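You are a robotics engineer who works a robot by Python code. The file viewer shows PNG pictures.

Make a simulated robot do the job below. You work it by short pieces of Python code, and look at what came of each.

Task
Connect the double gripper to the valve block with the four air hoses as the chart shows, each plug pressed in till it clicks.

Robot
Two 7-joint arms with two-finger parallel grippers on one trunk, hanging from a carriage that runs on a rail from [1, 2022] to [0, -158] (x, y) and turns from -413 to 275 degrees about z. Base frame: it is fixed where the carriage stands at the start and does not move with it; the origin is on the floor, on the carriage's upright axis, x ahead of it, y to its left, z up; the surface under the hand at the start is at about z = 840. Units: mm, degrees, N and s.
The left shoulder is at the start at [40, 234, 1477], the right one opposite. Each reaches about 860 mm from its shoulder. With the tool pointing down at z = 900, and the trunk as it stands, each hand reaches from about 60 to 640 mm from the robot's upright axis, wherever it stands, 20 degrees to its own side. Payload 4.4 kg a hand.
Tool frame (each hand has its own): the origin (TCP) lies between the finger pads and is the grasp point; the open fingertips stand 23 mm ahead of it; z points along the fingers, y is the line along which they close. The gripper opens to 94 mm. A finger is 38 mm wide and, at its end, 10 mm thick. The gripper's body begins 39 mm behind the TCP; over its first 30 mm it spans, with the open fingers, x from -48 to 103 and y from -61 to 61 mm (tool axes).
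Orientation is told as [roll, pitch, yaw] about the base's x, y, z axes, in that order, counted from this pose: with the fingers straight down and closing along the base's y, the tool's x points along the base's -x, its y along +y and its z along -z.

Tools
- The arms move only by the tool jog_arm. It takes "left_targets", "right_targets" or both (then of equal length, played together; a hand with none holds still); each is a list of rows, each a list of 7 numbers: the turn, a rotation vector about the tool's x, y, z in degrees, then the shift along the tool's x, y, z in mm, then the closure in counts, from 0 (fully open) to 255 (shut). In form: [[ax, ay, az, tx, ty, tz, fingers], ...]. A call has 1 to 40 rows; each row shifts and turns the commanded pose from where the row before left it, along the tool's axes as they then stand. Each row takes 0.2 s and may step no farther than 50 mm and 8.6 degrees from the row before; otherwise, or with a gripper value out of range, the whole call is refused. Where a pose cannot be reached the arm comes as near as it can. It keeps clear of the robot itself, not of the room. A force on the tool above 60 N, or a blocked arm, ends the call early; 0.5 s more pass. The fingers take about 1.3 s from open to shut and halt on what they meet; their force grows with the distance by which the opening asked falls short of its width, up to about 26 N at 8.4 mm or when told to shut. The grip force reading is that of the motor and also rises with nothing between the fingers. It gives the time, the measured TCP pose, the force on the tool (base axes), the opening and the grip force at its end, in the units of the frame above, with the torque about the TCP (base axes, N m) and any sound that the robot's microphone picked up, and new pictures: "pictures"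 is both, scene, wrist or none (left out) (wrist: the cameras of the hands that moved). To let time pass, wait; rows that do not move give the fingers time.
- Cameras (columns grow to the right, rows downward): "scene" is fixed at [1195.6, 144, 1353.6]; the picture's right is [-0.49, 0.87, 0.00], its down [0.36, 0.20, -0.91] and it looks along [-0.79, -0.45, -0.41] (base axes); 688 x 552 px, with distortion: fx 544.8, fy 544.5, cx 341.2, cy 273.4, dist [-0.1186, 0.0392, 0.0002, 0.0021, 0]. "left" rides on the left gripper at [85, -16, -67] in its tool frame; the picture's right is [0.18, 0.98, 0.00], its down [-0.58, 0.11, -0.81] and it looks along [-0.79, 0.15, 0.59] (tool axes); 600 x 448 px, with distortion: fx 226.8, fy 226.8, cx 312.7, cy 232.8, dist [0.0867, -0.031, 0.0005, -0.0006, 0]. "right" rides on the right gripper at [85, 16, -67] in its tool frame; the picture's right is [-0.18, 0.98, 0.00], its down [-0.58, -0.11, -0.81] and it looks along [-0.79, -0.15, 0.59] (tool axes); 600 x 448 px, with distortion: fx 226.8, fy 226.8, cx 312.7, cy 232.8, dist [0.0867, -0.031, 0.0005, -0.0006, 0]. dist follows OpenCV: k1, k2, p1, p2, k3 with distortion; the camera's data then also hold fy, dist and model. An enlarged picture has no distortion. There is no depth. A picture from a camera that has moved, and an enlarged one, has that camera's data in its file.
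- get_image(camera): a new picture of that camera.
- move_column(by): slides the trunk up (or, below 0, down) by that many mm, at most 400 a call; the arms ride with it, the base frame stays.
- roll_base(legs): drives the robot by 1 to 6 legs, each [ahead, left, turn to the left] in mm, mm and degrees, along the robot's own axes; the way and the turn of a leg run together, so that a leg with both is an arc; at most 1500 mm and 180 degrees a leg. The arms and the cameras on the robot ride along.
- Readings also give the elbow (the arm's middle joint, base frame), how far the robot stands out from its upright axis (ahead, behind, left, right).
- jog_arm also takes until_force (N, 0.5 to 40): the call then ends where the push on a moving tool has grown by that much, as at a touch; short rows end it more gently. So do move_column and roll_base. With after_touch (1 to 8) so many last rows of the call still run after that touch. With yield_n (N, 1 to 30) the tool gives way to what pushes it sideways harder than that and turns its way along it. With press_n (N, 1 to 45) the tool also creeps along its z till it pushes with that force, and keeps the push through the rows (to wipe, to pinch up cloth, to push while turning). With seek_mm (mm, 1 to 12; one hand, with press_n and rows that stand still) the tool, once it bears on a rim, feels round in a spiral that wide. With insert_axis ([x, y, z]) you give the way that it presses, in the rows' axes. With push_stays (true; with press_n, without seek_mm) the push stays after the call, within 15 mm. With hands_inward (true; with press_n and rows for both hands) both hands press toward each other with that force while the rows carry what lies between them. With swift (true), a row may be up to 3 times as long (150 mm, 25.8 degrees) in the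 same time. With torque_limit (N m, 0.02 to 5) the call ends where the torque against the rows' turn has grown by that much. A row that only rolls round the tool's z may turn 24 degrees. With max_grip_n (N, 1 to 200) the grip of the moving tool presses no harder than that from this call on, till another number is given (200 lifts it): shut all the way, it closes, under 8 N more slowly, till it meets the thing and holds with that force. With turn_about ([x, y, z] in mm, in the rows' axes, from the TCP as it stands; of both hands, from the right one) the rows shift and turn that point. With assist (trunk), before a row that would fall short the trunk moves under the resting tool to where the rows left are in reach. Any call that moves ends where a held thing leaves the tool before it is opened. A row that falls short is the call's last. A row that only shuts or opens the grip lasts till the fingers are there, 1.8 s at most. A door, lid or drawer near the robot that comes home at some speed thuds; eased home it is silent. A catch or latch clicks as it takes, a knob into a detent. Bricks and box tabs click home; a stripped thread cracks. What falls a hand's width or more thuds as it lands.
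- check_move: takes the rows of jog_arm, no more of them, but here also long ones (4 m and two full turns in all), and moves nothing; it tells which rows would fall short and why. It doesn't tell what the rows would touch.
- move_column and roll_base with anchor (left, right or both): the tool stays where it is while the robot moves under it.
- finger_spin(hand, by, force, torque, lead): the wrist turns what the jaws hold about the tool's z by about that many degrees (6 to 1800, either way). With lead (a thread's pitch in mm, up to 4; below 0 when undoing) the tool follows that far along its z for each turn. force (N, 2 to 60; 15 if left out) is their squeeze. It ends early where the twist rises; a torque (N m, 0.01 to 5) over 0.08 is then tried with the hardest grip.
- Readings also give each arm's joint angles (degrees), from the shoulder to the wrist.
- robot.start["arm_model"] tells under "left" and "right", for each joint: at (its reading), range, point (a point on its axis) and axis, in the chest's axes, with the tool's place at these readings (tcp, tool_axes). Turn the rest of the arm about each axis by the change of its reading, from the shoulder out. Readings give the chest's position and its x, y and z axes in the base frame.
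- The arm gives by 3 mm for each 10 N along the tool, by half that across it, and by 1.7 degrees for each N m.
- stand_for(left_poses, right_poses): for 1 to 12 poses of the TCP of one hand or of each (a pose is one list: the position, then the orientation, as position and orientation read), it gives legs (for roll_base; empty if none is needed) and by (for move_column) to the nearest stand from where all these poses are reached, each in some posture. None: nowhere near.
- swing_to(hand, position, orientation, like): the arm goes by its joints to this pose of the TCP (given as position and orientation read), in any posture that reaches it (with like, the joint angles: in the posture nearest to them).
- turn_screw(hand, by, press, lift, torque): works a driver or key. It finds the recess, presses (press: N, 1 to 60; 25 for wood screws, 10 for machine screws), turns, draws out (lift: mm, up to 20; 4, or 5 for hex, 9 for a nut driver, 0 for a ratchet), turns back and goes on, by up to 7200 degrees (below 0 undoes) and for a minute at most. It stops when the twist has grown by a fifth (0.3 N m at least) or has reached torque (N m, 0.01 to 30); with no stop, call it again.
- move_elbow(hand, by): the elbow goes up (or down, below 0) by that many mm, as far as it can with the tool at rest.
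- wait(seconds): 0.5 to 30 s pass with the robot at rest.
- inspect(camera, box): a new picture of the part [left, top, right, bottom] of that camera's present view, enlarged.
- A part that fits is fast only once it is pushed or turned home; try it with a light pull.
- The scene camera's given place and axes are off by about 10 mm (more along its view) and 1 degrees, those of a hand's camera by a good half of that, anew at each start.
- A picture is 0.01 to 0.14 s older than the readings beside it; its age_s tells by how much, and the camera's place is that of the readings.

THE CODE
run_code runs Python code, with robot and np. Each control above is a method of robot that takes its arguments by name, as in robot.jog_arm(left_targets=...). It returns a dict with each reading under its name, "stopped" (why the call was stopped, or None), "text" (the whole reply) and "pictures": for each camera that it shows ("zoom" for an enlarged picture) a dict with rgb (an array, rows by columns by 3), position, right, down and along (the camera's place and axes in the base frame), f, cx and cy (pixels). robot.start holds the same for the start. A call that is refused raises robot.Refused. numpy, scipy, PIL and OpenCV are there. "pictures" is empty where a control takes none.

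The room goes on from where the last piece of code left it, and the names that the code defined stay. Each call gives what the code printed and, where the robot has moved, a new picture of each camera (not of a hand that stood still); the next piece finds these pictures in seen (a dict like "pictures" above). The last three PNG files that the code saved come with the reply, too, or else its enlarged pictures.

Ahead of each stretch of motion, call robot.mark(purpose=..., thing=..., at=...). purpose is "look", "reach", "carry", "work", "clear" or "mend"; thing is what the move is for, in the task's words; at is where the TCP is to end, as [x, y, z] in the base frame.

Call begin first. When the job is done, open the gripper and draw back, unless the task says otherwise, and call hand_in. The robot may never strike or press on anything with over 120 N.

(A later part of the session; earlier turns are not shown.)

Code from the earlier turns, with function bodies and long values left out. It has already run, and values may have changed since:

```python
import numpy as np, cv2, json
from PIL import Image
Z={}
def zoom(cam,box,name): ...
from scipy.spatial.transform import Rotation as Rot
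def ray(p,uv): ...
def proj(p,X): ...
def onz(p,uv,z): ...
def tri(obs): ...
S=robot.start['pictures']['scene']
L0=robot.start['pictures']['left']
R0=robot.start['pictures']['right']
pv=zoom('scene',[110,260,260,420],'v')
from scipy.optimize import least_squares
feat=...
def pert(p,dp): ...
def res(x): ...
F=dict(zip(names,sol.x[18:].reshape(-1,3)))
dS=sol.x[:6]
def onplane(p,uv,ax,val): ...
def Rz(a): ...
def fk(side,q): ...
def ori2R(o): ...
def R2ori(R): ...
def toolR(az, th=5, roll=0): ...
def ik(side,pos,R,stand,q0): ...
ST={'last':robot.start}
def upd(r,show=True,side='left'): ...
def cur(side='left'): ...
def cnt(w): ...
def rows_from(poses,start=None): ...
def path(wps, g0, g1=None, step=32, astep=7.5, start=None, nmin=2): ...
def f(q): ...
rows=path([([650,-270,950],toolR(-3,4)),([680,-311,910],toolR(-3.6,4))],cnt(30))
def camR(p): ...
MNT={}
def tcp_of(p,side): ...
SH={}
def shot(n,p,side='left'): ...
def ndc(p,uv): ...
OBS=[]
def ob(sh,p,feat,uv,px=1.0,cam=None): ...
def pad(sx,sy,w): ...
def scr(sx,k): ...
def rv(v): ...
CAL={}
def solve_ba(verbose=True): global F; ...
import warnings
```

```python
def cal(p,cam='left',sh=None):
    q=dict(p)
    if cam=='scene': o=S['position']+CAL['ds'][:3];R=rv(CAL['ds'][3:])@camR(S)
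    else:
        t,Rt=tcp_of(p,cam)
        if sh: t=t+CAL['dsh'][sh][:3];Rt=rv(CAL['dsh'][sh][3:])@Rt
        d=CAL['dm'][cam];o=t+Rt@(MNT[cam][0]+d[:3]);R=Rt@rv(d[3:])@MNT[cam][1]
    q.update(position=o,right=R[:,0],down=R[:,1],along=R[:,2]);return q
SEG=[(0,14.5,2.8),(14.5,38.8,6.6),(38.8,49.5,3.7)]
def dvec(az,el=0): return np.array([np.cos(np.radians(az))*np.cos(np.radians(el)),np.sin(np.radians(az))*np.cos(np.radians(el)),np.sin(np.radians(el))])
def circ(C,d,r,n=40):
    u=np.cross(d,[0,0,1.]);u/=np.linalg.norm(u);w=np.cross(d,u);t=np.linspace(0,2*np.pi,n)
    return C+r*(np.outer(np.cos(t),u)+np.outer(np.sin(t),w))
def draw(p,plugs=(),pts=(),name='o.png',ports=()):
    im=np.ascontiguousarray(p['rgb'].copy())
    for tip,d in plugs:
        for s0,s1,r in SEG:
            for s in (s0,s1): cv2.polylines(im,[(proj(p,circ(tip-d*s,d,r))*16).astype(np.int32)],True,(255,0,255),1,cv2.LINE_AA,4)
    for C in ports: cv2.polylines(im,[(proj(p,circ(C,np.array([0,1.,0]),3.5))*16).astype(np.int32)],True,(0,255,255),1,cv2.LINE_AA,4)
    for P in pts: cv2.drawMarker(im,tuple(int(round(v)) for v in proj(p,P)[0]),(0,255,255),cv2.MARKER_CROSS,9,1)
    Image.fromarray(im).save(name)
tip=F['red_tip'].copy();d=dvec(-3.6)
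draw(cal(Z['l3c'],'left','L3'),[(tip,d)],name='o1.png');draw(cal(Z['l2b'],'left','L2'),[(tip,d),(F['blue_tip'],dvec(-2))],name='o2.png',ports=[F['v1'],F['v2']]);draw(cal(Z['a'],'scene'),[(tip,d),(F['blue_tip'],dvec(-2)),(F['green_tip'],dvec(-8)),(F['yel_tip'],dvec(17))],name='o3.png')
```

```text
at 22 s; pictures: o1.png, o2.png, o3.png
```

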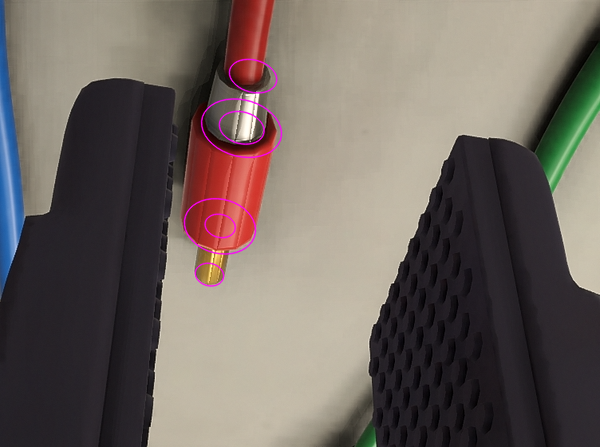

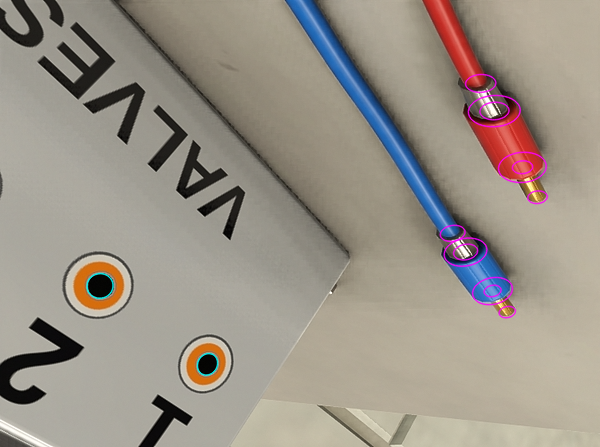

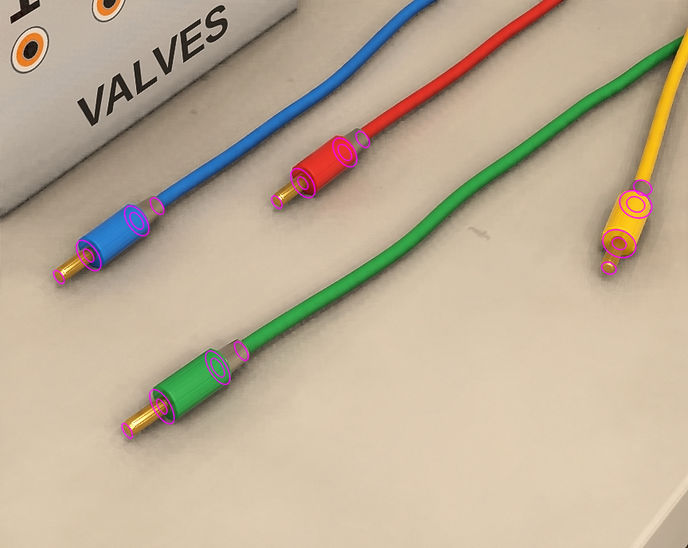

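```python
TH=4.0;ZT=840.6
def grasp_pose(tip,az,back=26.5,clear=0.5,th=None):
    th=TH if th is None else th;t=np.radians(th);P=np.array(tip,float)-dvec(az)*(back+19*np.cos(t)+23*np.sin(t));P[2]=ZT+clear+23*np.cos(t)+19*np.sin(t);return P,toolR(az,th)
Pg,Rg=grasp_pose(F['red_tip'],-2.5);print(Pg)
robot.mark(purpose='reach',thing='red hose plug, valve end',at=Pg.round().tolist())
r=upd(robot.jog_arm(left_targets=path([(Pg+[-3,0,20],Rg),(Pg+[0,0,4],Rg)],cnt(30),cnt(28),step=15)))
p,R=cur();dn=R.T@np.array([0,0,-1.])
rows=[[0,0,0,*(dn*0.8),cnt(28)] for _ in range(11)]+[[0,0,0,*(-dn*1.2),cnt(28)]]
r=upd(robot.jog_arm(left_targets=[[float(v) for v in x] for x in rows],until_force=2.5,after_touch=1));print(r['text'][:600])
zoom('left',[250,140,390,245],'l4');zoom('scene',[200,350,290,422],'s4')
```

```text
[ 692.4 -316.3  865.4]
t 23.2 stopped None | pos [694.2, -316.2, 869.0] ori [0.0, -3.9, -2.6] F [-0.2, 0.7, 0.1] M [0.03, -0.02, -0.03] w 28.3 gf 0.1
   q [40.8, 60.9, -68.5, 70.6, 70.9, -60.3, 73.3] elbow [568.9, -53.4, 1193.4] chest [0.4, -120.1, 1342.6]
   extra {"left joints allow a turn about the tool's z of": [240.0, -100.0]}
t 26.0 stopped None | pos [693.6, -316.7, 864.7] ori [0.0, -4.0, -2.6] F [-0.8, -0.4, 0.5] M [0.01, 0.03, -0.01] w 28.3 gf 0.1
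   q [40.6, 60.5, -68.5, 70.2, 70.7, -60.0, 73.3] elbow [573.3, -53.6, 1189.1] chest [0.5, -120.0, 1342.6]
   extra {"left joints allow a turn about the tool's z of": [240.0, -100.0], 'a touch in row 9; it went on from row 12': ''}
t: 26.0
left_position: [693.6, -316.7, 864.7]
left_orientation: [0.0, -4.0, -2.6]
left_wrist_force: [-0.8, -0.4, 0.5]
left_moment: [0.01, 0.03, -0.01]
left_width: 28.3
left_gripper_force: 0.1
left_joint angles: [40.6, 60.5, -68.5, 70.2, 70.7, -60.0, 73.3]
left_elbow: [573.3, -53.6, 1189.1]
right_position: [-134.9, -536.6, 967.9]
right_orientation: [0.0, -13.9, -65.0]
right_wrist_force: [-0.2, 0.5, -0.4]
right_moment: [0.01, 0.01, -0.01]
right_width: 93.9
right_gripper_force: 0.1
right_joint angles: [-13.5, 22.8, 0.1, 134.6, -159.1, 104.3, -163.6]
right_elbow: [-347.5, -274.6, 998.0]
left joint
at 26 s; pictures: scene, left, l4.png, s4.png
```

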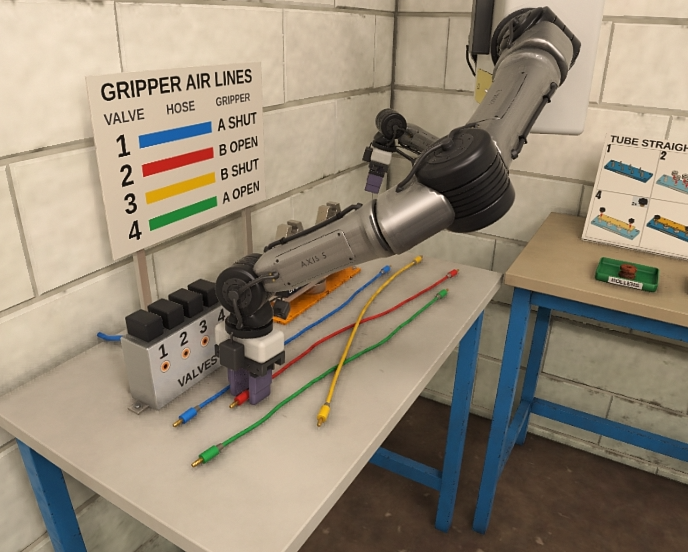

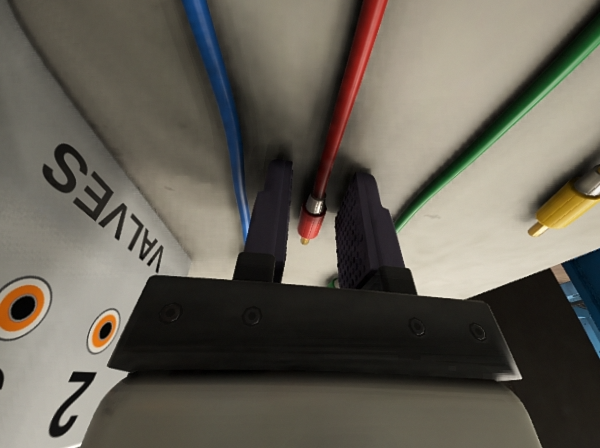

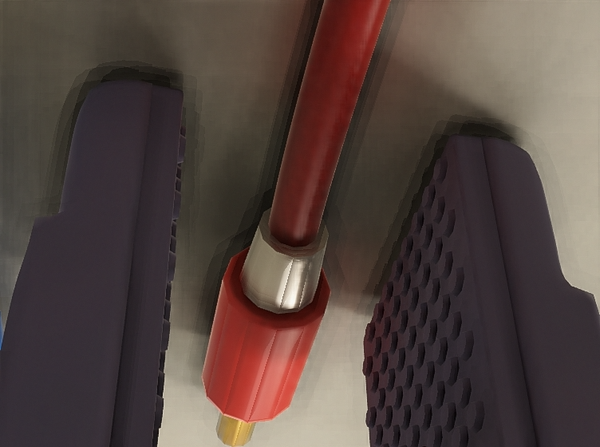

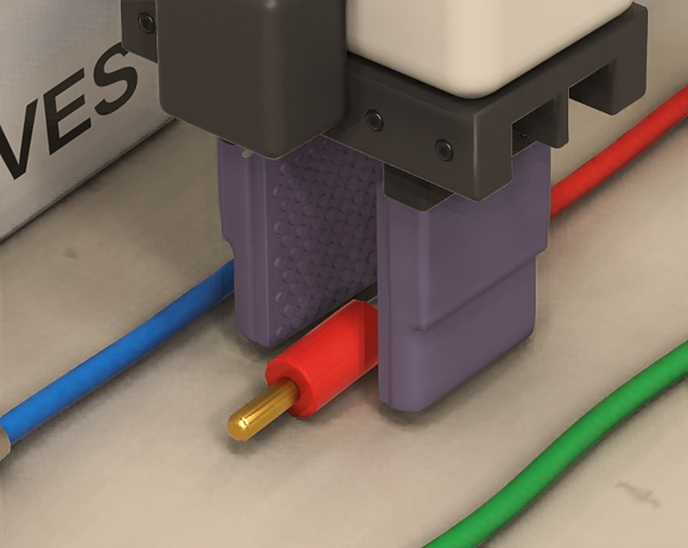

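```python
r=upd(robot.jog_arm(left_targets=[[0,0,0,0,0,0,255]]*1+[[0,0,0,0,0,0,255]]))
zoom('left',[250,150,370,260],'l5');zoom('scene',[200,350,290,422],'s5')
```

```text
t 27.2 stopped None | pos [693.7, -316.7, 864.7] ori [0.0, -4.0, -2.6] F [0.3, -0.4, 0.0] M [-0.01, 0.04, 0.0] w 12.5 gf 26.2
   q [40.6, 60.5, -68.5, 70.2, 70.7, -60.0, 73.2] elbow [573.3, -53.6, 1189.1] chest [0.5, -120.0, 1342.6]
   extra {'left_mean force': [-0.08, -0.1, 0.3], 'right_mean force': [-0.25, 0.07, -0.17], "left joints allow a turn about the tool's z of": [240.0, -100.0]}
at 27 s; pictures: scene, left, l5.png, s5.png
```

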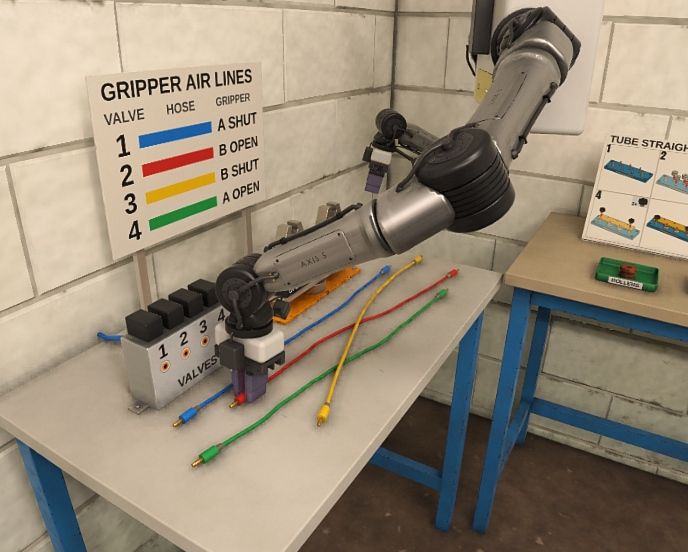

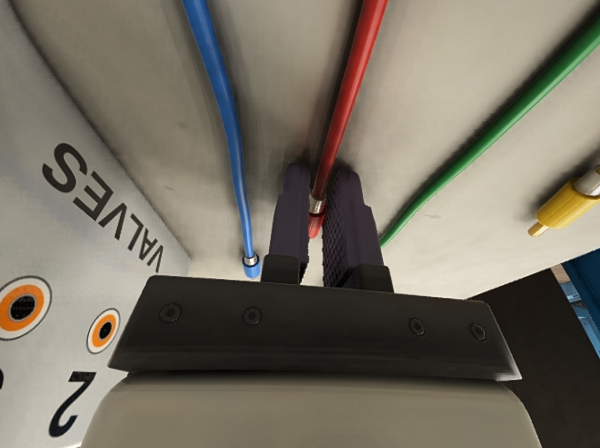

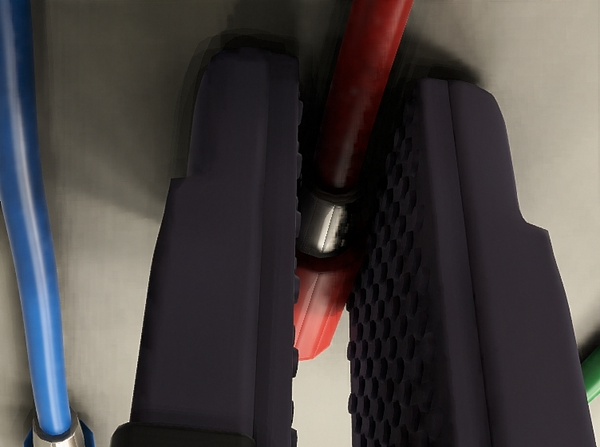

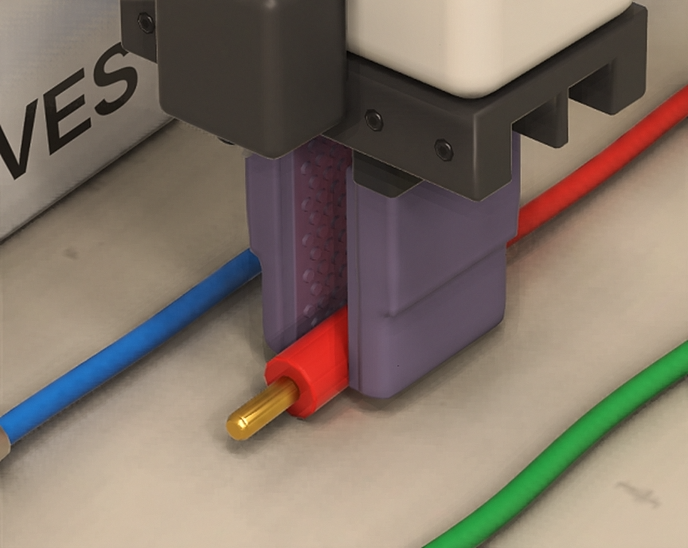

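```python
p,R=cur();TIP=R.T@(F['red_tip']-p);print('tip in tool',TIP);TIP[1]=0
RI=toolR(-90,TH)
def at_port(port,gap,R=None,tip=None):
    R=RI if R is None else R;return F[port]+np.array([0,gap,0])-R@(TIP if tip is None else tip)
Pp=at_port('v2',18);print(Pp)
robot.mark(purpose='carry',thing='red hose plug to valve 2',at=Pp.round().tolist())
rows=path([(p+[1,0,22],toolR(-4,TH)),([716,-325,920],toolR(-50,TH)),(Pp,RI)],255,step=20,astep=7)
print(len(rows),robot.check_move(left_targets=rows)['text'])
r=upd(robot.jog_arm(left_targets=rows))
zoom('left',[130,130,480,290],'l6');zoom('scene',[160,320,240,384],'s6')
```

```text
tip in tool [-44.4   0.4  20.8]
[ 731.7 -344.3  923.9]
16 every row is in reach
t 30.9 stopped None | pos [731.4, -345.1, 926.3] ori [0.1, -4.1, -90.0] F [0.0, 0.5, 0.3] M [0.0, 0.0, 0.03] w 12.5 gf 26.3
   q [49.0, 60.8, -68.6, 64.0, 80.9, -64.3, -24.4] elbow [579.2, -72.0, 1214.1] chest [0.2, -119.5, 1342.6]
   extra {"left joints allow a turn about the tool's z of": [140.0, -200.0]}
at 32 s; pictures: scene, left, l6.png, s6.png
```

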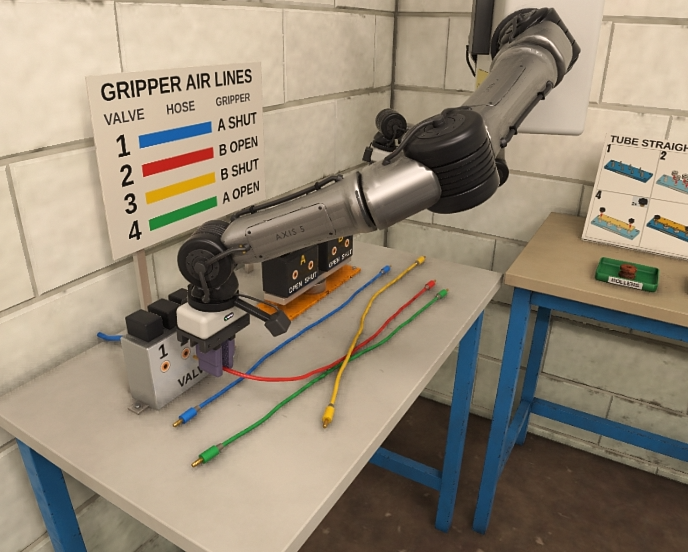

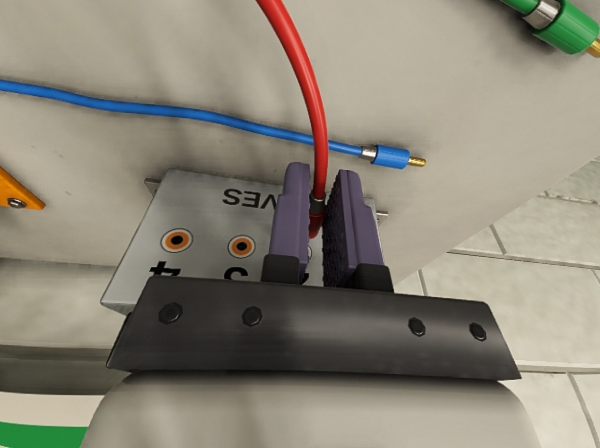

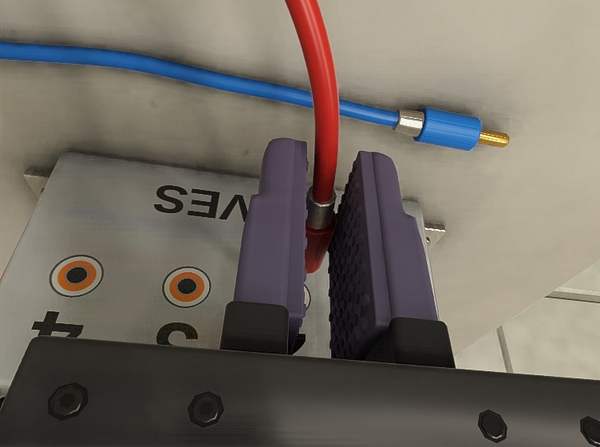

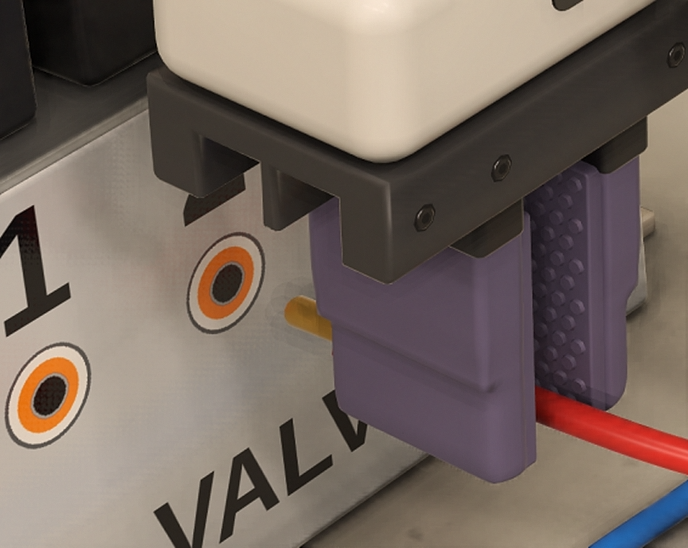

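```python
CAL['ztab']=840.0
shot('L6',Z['l6'])
for n,uv in {'v4':(76,274),'v3':(186,286),'blue_tip':(508,141)}.items(): ob('L6',Z['l6'],n,uv,1 if n[0]=='v' else 2.5)
for k,uv in [(2,(426,217)),(1,(501,168)),(-1,(677,54))]: ob('L6',Z['s6'],scr(1,k),uv,1.5,'scene')
for n,uv in {'v1':(47,396),'v2':(226,283)}.items(): ob(None,Z['s6'],n,uv,1)
shot('L5',Z['l5'])
for k,uv in [(2,(444,150)),(1,(374,120)),(-2,(146,21))]: ob('L5',Z['s5'],scr(-1,k),uv,1.5,'scene')
ob(None,Z['s5'],'red_tip',(238,427),2)
solve_ba()
def pose_sh(sh): return SH[sh][1]+CAL['dsh'][sh][:3],rv(CAL['dsh'][sh][3:])@SH[sh][2]
p6,R6=pose_sh('L6');p5,R5=pose_sh('L5');TIP=R5.T@(F['red_tip']-p5);print('TIP',TIP,p6)
TIP[1]=0;tw=p6+R6@TIP;print(tw,F['v2']-tw)
draw(cal(Z['s6'],'scene'),[(tw,dvec(-90))],ports=[F['v1'],F['v2']],name='o1.png');draw(cal(Z['l6'],'left','L6'),[(tw,dvec(-90))],ports=[F['v2'],F['v3'],F['v4']],name='o2.png')
```

```text
cost 42.86470705326479 134 scene [17.5, -0.99, 6.68, 0.75, 0.25, 1.08] 
mount {'left': [-0.26, -2.29, 2.56, 0.21, -0.69, -0.06], 'right': [-0.02, 1.78, 4.75, 0.29, 0.26, 0.17]} 
geom [ 18.5  22.7   1.   26.8  21.6  39.4 -48.7]
{'L0': [0.39, -0.7, -0.14, -0.06, -0.01, 0.01], 'R0': [-0.6, 0.46, 0.08, 0.08, 0.08, 0.03], 'L1': [-0.1, 0.11, -0.13, 0.04, -0.01, -0.02], 'R1': [0.35, -0.43, 0.26, -0.08, -0.01, -0.03], 'L2': [-0.22, 0.04, 0.22, 0.01, -0.04, -0.07], 'L3': [-0.19, -0.32, -0.28, -0.04, -0.0, -0.03], 'L6': [0.23, 0.44, -0.12, -0.0, -0.04, 0.06], 'L5': [0.02, 0.32, -0.34, -0.04, 0.01, -0.01]}
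  big left L3 ('pad', -1, 1, 30.2) [ 0.1 -2.7]
  big left L0 ('pad', -1, -1, 93.8) [0.4 3.2]
  big right R0 ('pad', -1, 1, 93.9) [-0.3  3.3]
AO [ 438.6 -408.9  924.2]; AS [ 385.2 -408.8  924.2]; BO [ 294.9 -408.7  924.2]; BS [ 241.5 -408.5  924.2]; blk_bot1 [ 798.7 -410.2  840.3]; blk_bot4 [ 621.7 -409.8  840.5]; blk_top1 [ 798.  -410.9  949.4]; blk_top4 [ 622.2 -410.4  948.6]; blue_e [ 766.1 -356.4  849. ]; blue_tip [ 815.7 -358.8  847.1]; green_e [ 808.5 -273.4  848.3]; green_tip [ 859.  -280.8  847.2]; red_e [ 689.2 -315.7  849.4]; red_tip [ 738.8 -318.9  846.9]; screw [ 477.8 -410.7  850.4]; v1 [ 773.8 -408.9  905.9]; v2 [ 731.6 -408.9  905.9]; v3 [ 689.3 -408.8  905.9]; v4 [ 647.1 -408.7  905.9]; yel_e [ 657.9 -199.6  850.4]; yel_tip [ 704.2 -185.6  847.2]; 
TIP [-44.2   0.3  21.8] [ 731.6 -346.4  924.9]
[ 731.7 -391.9  906.3] [ -0.1 -16.9  -0.3]
at 32 s; pictures: o1.png, o2.png
```

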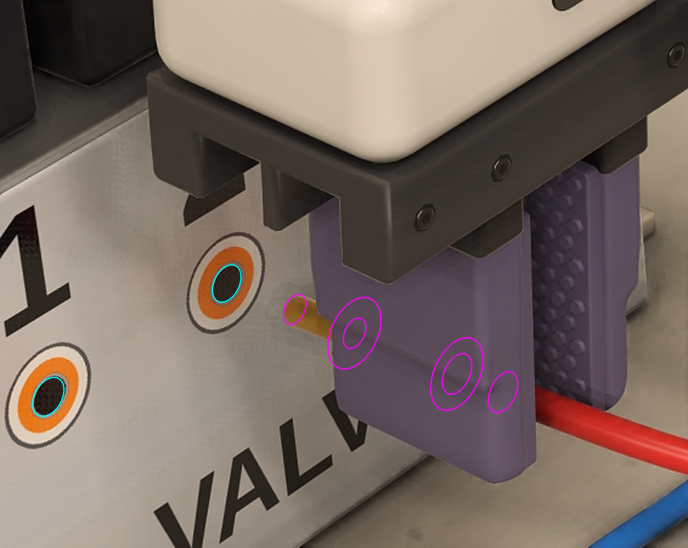

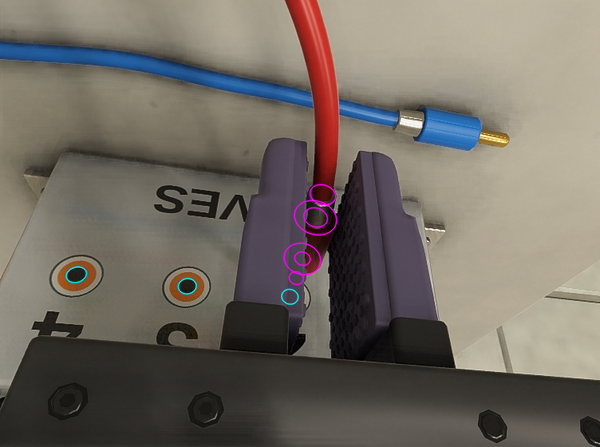

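```python
def wrows(vecs,g=255):
    p,R=cur();return [[0,0,0]+[round(float(v),3) for v in R.T@np.array(x,float)]+[g] for x in vecs]
def tipw(): p,R=cur();return p+R@TIP
robot.mark(purpose='work',thing='press red plug into valve 2',at=at_port('v2',-14.5).round().tolist())
r=upd(robot.jog_arm(left_targets=wrows([[0,-4,0]]*3+[[0,-1.5,0]]*14,),until_force=5));print(tipw()-F['v2']);print([l for l in r['text'].split('\n') if 'sound' in l or 'click' in l])
zoom('scene',[160,320,240,384],'s7')
```

```text
t 34.9 stopped stopped in row 13 (left hand): the force on the tool changed by as much as was asked; the commanded pose now lies on the row's line, as far along as the tool got | pos [730.8, -368.6, 924.3] ori [0.1, -4.0, -89.9] F [0.4, 0.1, -0.8] M [0.01, 0.0, 0.0] w 12.5 gf 25.7
   q [50.7, 57.4, -68.4, 60.1, 79.9, -65.6, -24.9] elbow [579.2, -90.8, 1205.5] chest [0.1, -119.5, 1342.5]
   extra {"left joints allow a turn about the tool's z of": [140.0, -200.0], 'stopped in row 13 (left hand)': "the force on the tool changed by as much as was asked; the commanded pose now lies on the row's line, as far along as the tool got"}
[-0.6 -5.3 -0.3]
[]
at 35 s; pictures: scene, left, s7.png
```

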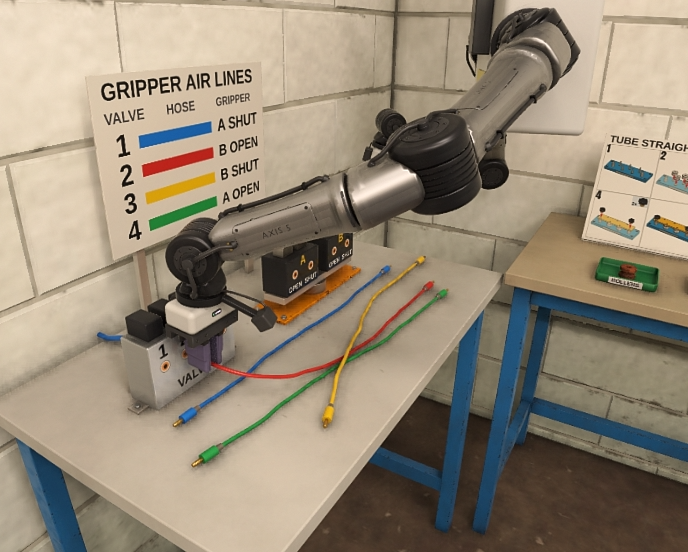

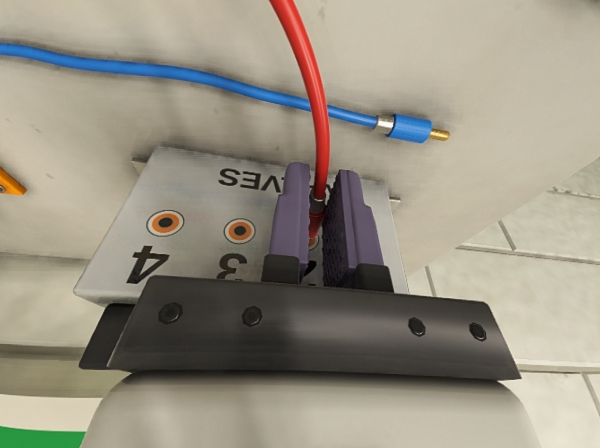

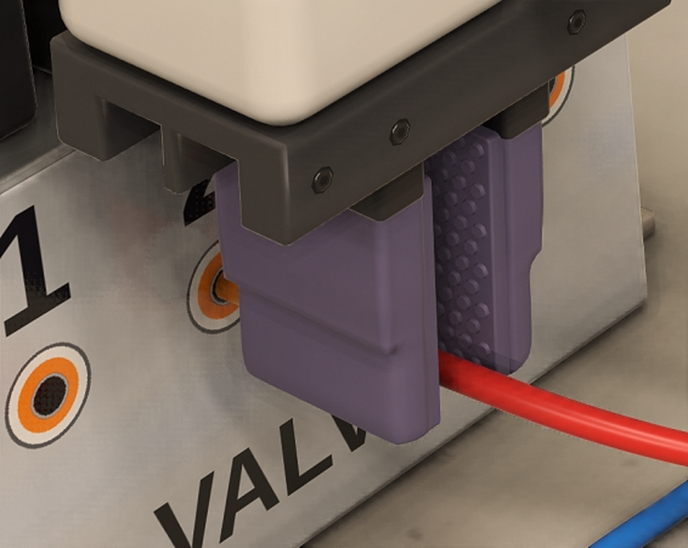

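```python
zoom('scene',[176,343,200,362],'s8');zoom('scene',[130,275,230,355],'s9');zoom('left',[280,200,350,270],'l8')
def totool(p,uv,sh,ax,val):
    o,v=ray(p,uv);t,R=pose_sh(sh);o=R.T@(o-t);v=R.T@v;return o+v*(val-o[ax])/v[ax]
C3=cal(Z['s3'],'scene');C5=cal(Z['s5'],'scene')
print('box front face',[totool(C3,uv,'L3',0,-48) for uv in [(183,135),(186,260),(277,295),(275,168)]])
print('box side',[totool(C3,uv,'L3',1,16) for uv in [(329,148),(329,270)]])
print('rail corner',[totool(C3,uv,'L3',0,-26.8) for uv in [(433,329),(431,258),(156,148)]])
CV=cal(pv,'scene');zt=F['blk_top1'][2]
for uv in [(224,277),(276,247),(301,234),(347,207)]: print('sol bottom',onz(CV,uv,zt))
print('sol top',onplane(CV,(219,223),1,onz(CV,(224,277),zt)[1]))
```

```text
box front face [array([-48. , -14.1, -81.6]), array([-48. , -14.2, -47.2]), array([-48. ,  16.6, -48.1]), array([-48. ,  16.4, -82.5])]
box side [array([-28.8,  16. , -80.5]), array([-29.1,  16. , -47. ])]
rail corner [array([-26.8,  48. , -40.9]), array([-26.8,  47.2, -60.1]), array([-26.8, -45.8, -60.1])]
sol bottom [ 785.3 -422.9  949.4]
sol bottom [ 756.5 -423.   949.4]
sol bottom [ 742.9 -422.2  949.4]
sol bottom [ 714.9 -422.7  949.4]
sol top [ 783.6 -422.9  974.8]
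at 35 s; pictures: s8.png, s9.png, l8.png
```

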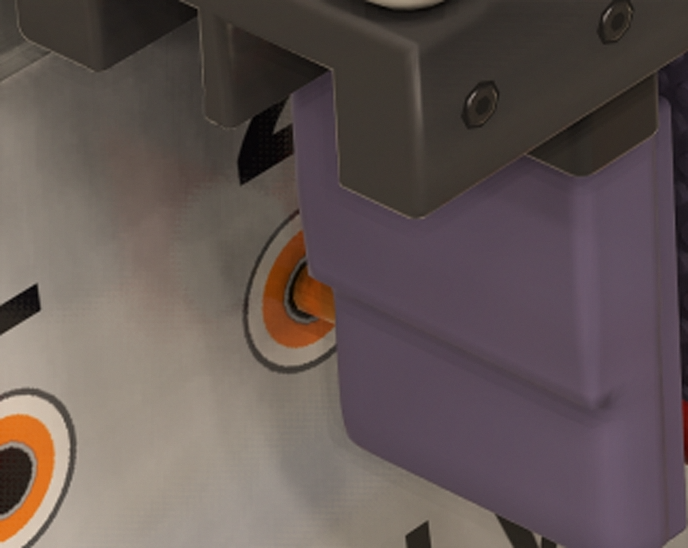

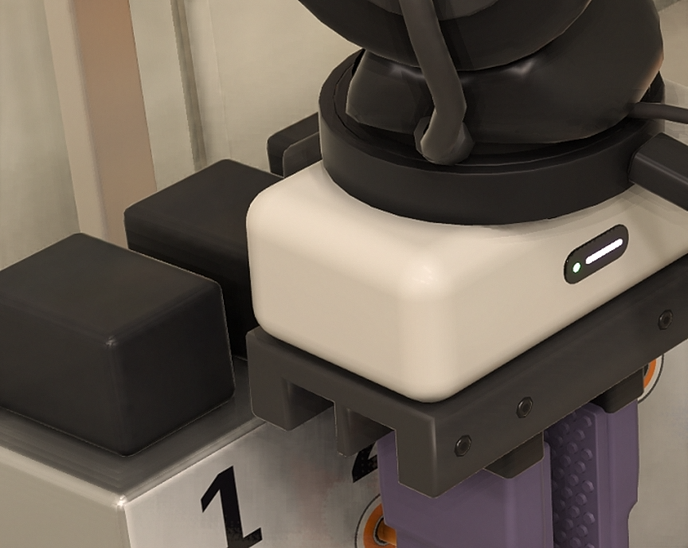

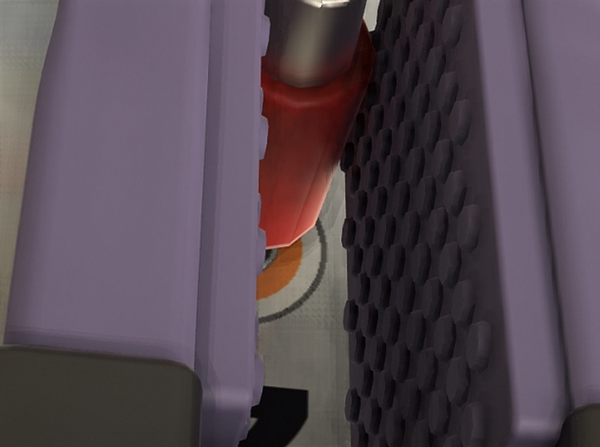

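```python
r=upd(robot.jog_arm(left_targets=wrows([[0,-0.7,0]]*18),until_force=25));print(tipw()-F['v2']);print(r['text'][-700:])
zoom('left',[280,200,350,270],'l9');zoom('scene',[160,320,240,384],'s10')
```

```text
t 38.6 stopped None | pos [730.3, -373.8, 925.9] ori [0.0, -3.4, -90.0] F [-1.9, 11.6, 0.7] M [-0.13, 0.16, -0.11] w 12.5 gf 25.7
   q [51.5, 55.9, -68.3, 58.3, 79.5, -66.7, -25.4] elbow [577.3, -104.2, 1204.2] chest [-0.6, -118.5, 1341.8]
   extra {"left joints allow a turn about the tool's z of": [140.0, -200.0]}
[ -1.3 -10.3   0.9]
[51.5, 55.9, -68.3, 58.3, 79.5, -66.7, -25.4]
left_elbow: [577.3, -104.2, 1204.2]
right_position: [-135.4, -535.6, 966.0]
right_orientation: [0.0, -13.8, -64.9]
right_wrist_force: [0.1, -0.8, 0.9]
right_moment: [0.02, 0.0, -0.01]
right_width: 93.9
right_gripper_force: 0.0
right_joint angles: [-13.4, 22.8, 0.1, 134.7, -159.1, 104.4, -163.5]
right_elbow: [-347.5, -274.6, 998.0]
left joints allow a turn about the tool's z of: [140.0, -200.0]
trunk travel left (down, up): [-479.0, 291.0]
robot x, y, heading: [1.7, -118.1, -64.5]
stands out: [588.0, 94.0, 618.0, 450.0]
chest position: [-0.6, -118.5, 1341.8]
chest axes: [[0.4269, -0.9043, -0.0016], [0.9043, 0.4269, 0.0005], [0.0003, -0.0017, 1.0]]
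at 39 s; pictures: scene, left, l9.png, s10.png
```

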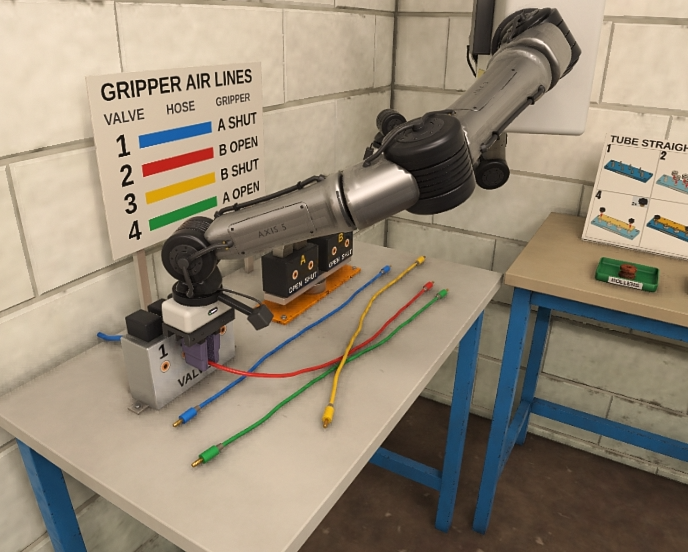

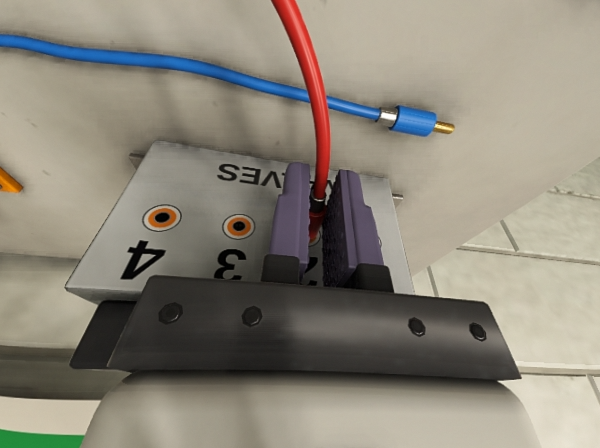

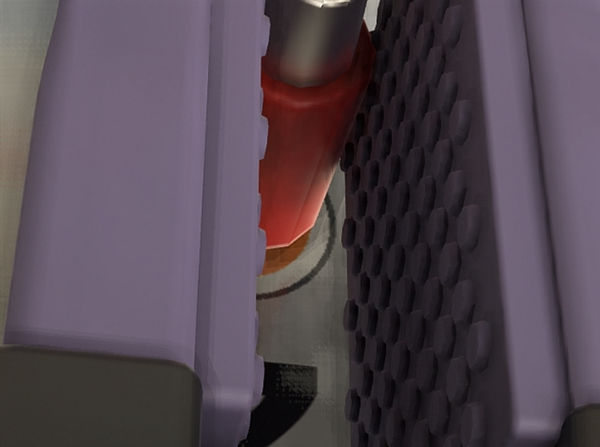

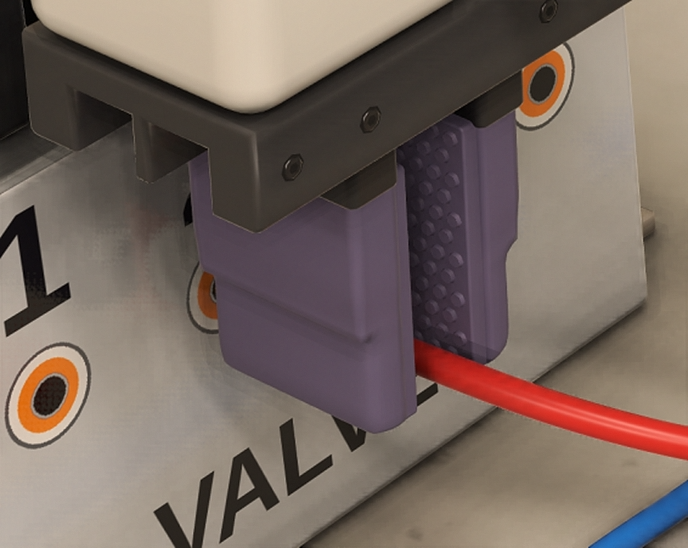

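```python
print(r['text'][:330])
r=upd(robot.jog_arm(left_targets=wrows([[0,-0.7,0]]*7),until_force=15));print(tipw()-F['v2'])
zoom('left',[280,200,350,270],'l9');zoom('scene',[130,275,230,355],'s10')
```

```text
t: 38.6
left_position: [730.3, -373.8, 925.9]
left_orientation: [0.0, -3.4, -90.0]
left_wrist_force: [-1.9, 11.6, 0.7]
left_moment: [-0.13, 0.16, -0.11]
left_width: 12.5
left_gripper_force: 25.7
left_joint angles: [51.5, 55.9, -68.3, 58.3, 79.5, -66.7, -25.4]
left_elbow: [577.3, -104.2, 1204.2]
right_position: [-135.4, -535.6, 9
t 40.2 stopped None | pos [730.4, -374.2, 925.4] ori [0.1, -3.9, -90.1] F [-4.6, 20.7, 2.4] M [-0.64, 0.04, -0.15] w 12.5 gf 25.7
   q [51.5, 55.8, -68.1, 58.1, 79.5, -66.2, -25.6] elbow [577.3, -104.2, 1204.2] chest [-1.0, -117.9, 1341.1]
   extra {"left joints allow a turn about the tool's z of": [140.0, -200.0]}
[ -1.2 -10.9   0.8]
at 40 s; pictures: scene, l9.png, s10.png
```

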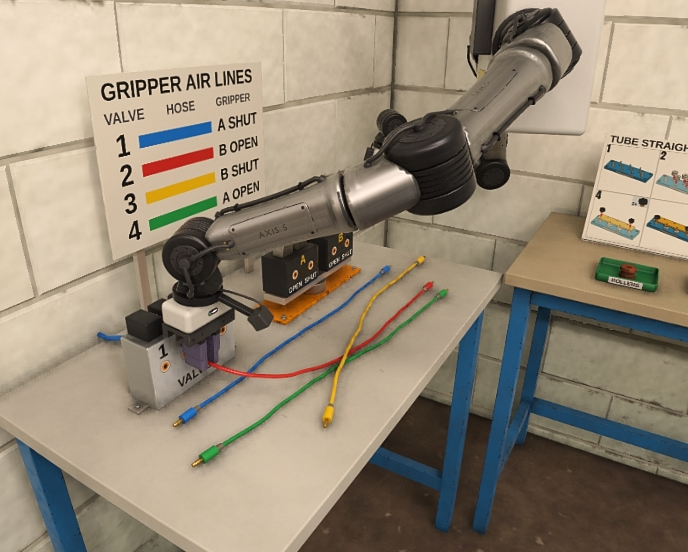

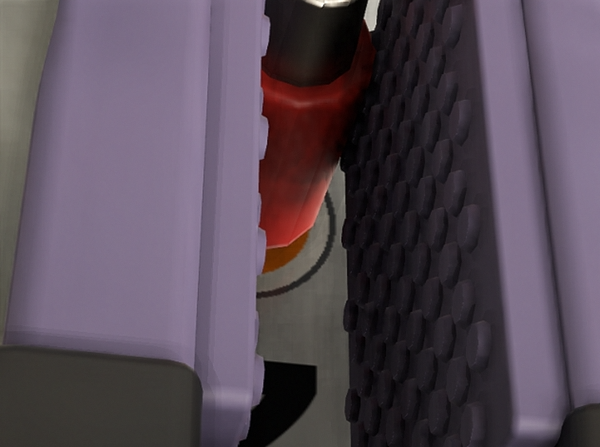

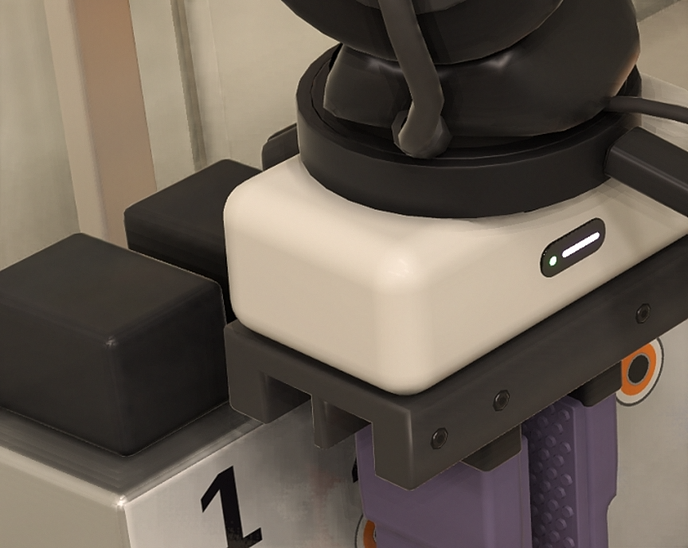

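```python
robot.mark(purpose='mend',thing='lean the hand back so its housing clears the solenoid, red plug in valve 2',at=[731,-373,925])
rows=wrows([[0,3.7,0]]*3)+[[0,-1.25,0,0,0,0,255]]*4
r=upd(robot.jog_arm(left_targets=rows,turn_about=[-13,0,19.6],max_grip_n=7));print(tipw()-F['v2'])
zoom('left',[280,200,350,270],'l9');zoom('scene',[160,320,240,384],'s10')
```

```text
t 42.0 stopped None | pos [730.3, -372.1, 924.0] ori [0.3, -8.6, -90.0] F [-0.9, 1.2, -2.6] M [0.14, -0.02, 0.03] w 13.0 gf 8.1
   q [48.8, 58.1, -66.3, 61.2, 81.1, -61.6, -25.8] elbow [574.9, -88.6, 1202.8] chest [0.9, -119.3, 1341.7]
   extra {"left joints allow a turn about the tool's z of": [140.0, -200.0]}
[ -1.1 -10.2   3.2]
at 42 s; pictures: scene, right, left, l9.png, s10.png
```

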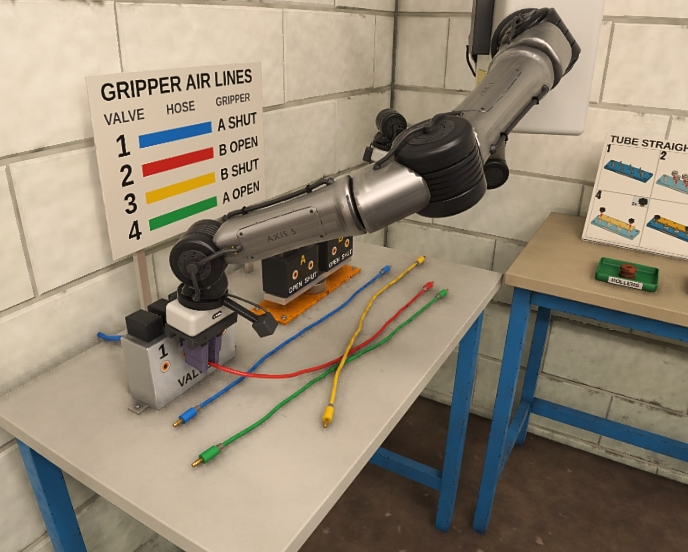

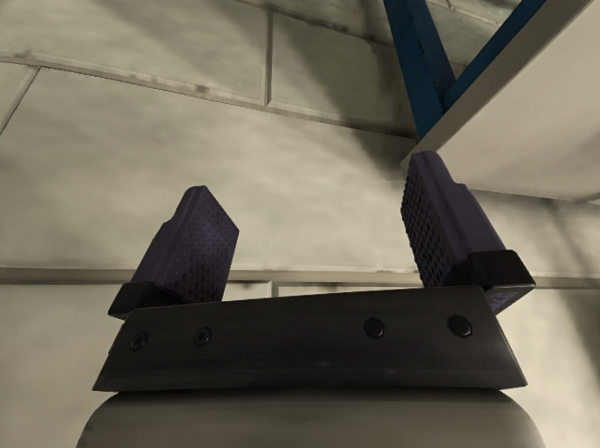

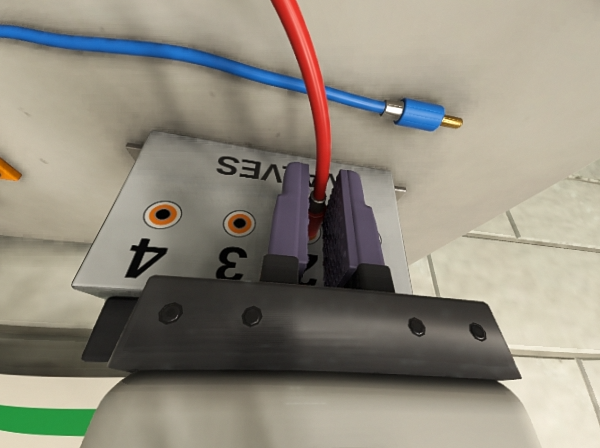

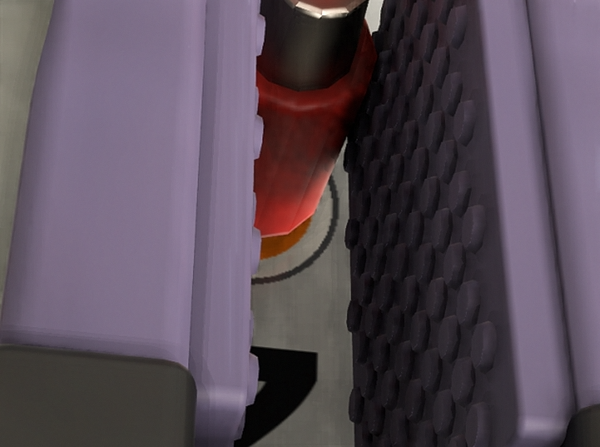

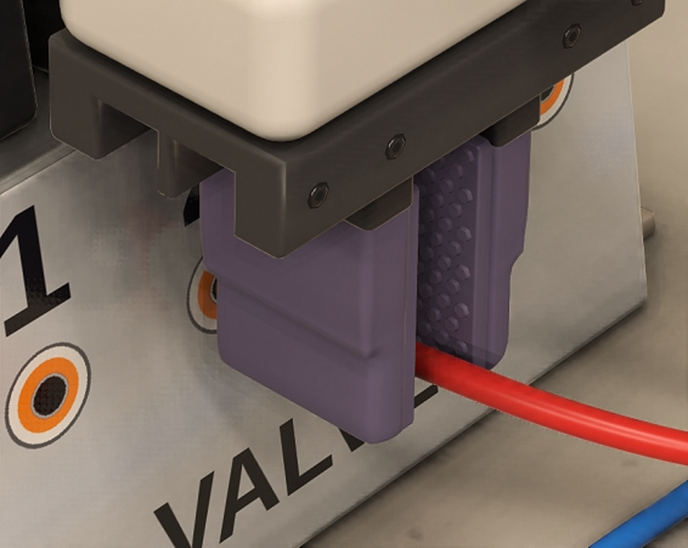

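```python
robot.mark(purpose='work',thing='press red plug into valve 2',at=[731,-377,924])
r=upd(robot.jog_arm(left_targets=wrows([[0,0,-0.3]]*2+[[0,-1,0]]*16),until_force=22,max_grip_n=200));print(tipw()-F['v2'])
zoom('left',[280,200,350,270],'l9');zoom('scene',[160,320,240,384],'s10')
```

```text
t 45.8 stopped None | pos [730.7, -377.7, 923.3] ori [0.1, -8.1, -90.0] F [-4.4, 20.8, 3.4] M [0.03, 0.07, -0.12] w 12.7 gf 25.6
   q [49.7, 56.6, -66.0, 59.2, 80.9, -62.6, -26.5] elbow [577.3, -96.5, 1201.0] chest [-0.2, -117.1, 1341.5]
   extra {"left joints allow a turn about the tool's z of": [140.0, -200.0], 'heard': 'snap'}
[ -0.8 -15.6   2. ]
at 46 s; pictures: scene, right, left, l9.png, s10.png
```

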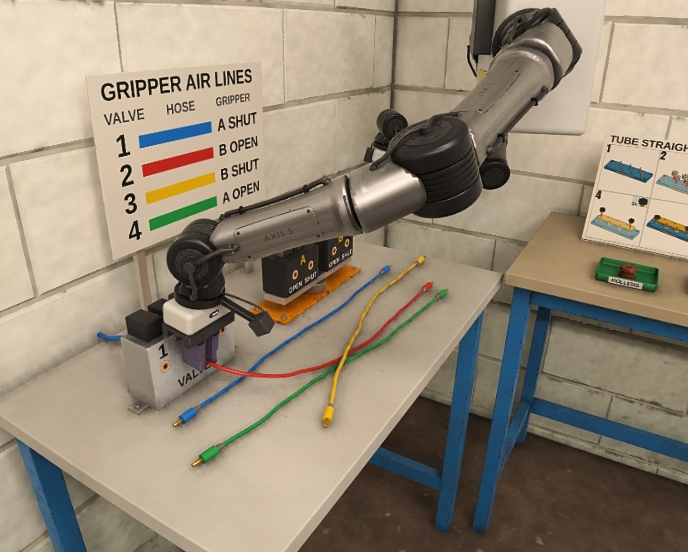

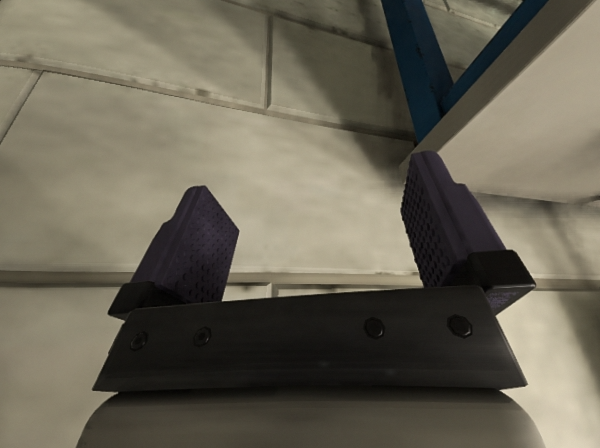

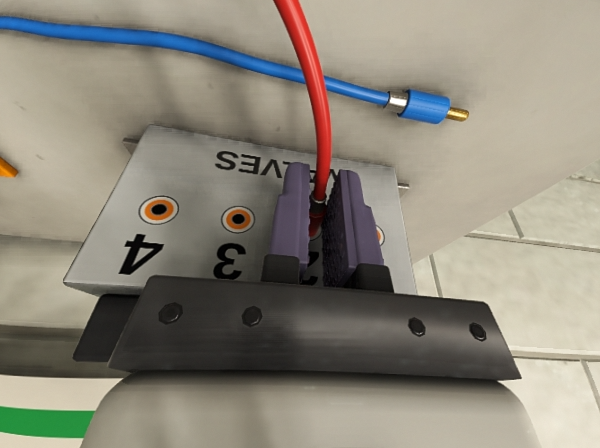

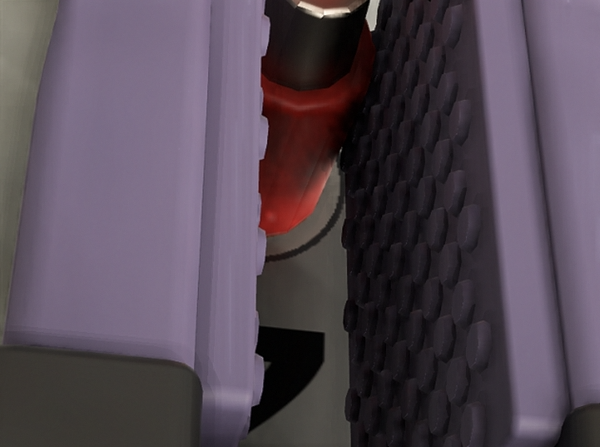

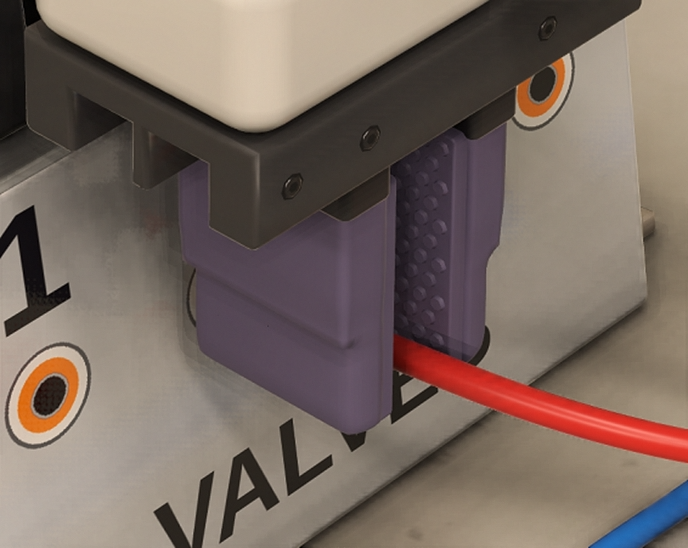

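```python
robot.mark(purpose='work',thing='light pull on the red plug in valve 2',at=[731,-376,923])
r=upd(robot.jog_arm(left_targets=wrows([[0,4,0]]*3+[[0,1.5,0]]*2+[[0,0,0]]*2)));print(tipw()-F['v2'])
zoom('left',[280,200,350,270],'l9');zoom('left',[360,70,500,150],'l10')
```

```text
t 47.3 stopped None | pos [730.3, -377.4, 923.1] ori [0.2, -8.7, -89.9] F [3.3, -5.3, -5.3] M [0.12, -0.05, 0.12] w 12.7 gf 26.1
   q [48.7, 57.6, -65.7, 60.7, 80.9, -61.6, -25.9] elbow [577.7, -90.1, 1200.9] chest [0.1, -121.9, 1341.3]
   extra {'left_mean force': [2.31, -5.18, -5.48], 'right_mean force': [0.28, 0.02, -0.02], "left joints allow a turn about the tool's z of": [140.0, -200.0]}
[ -1.1 -15.5   2.3]
at 47 s; pictures: scene, right, l9.png, l10.png
```

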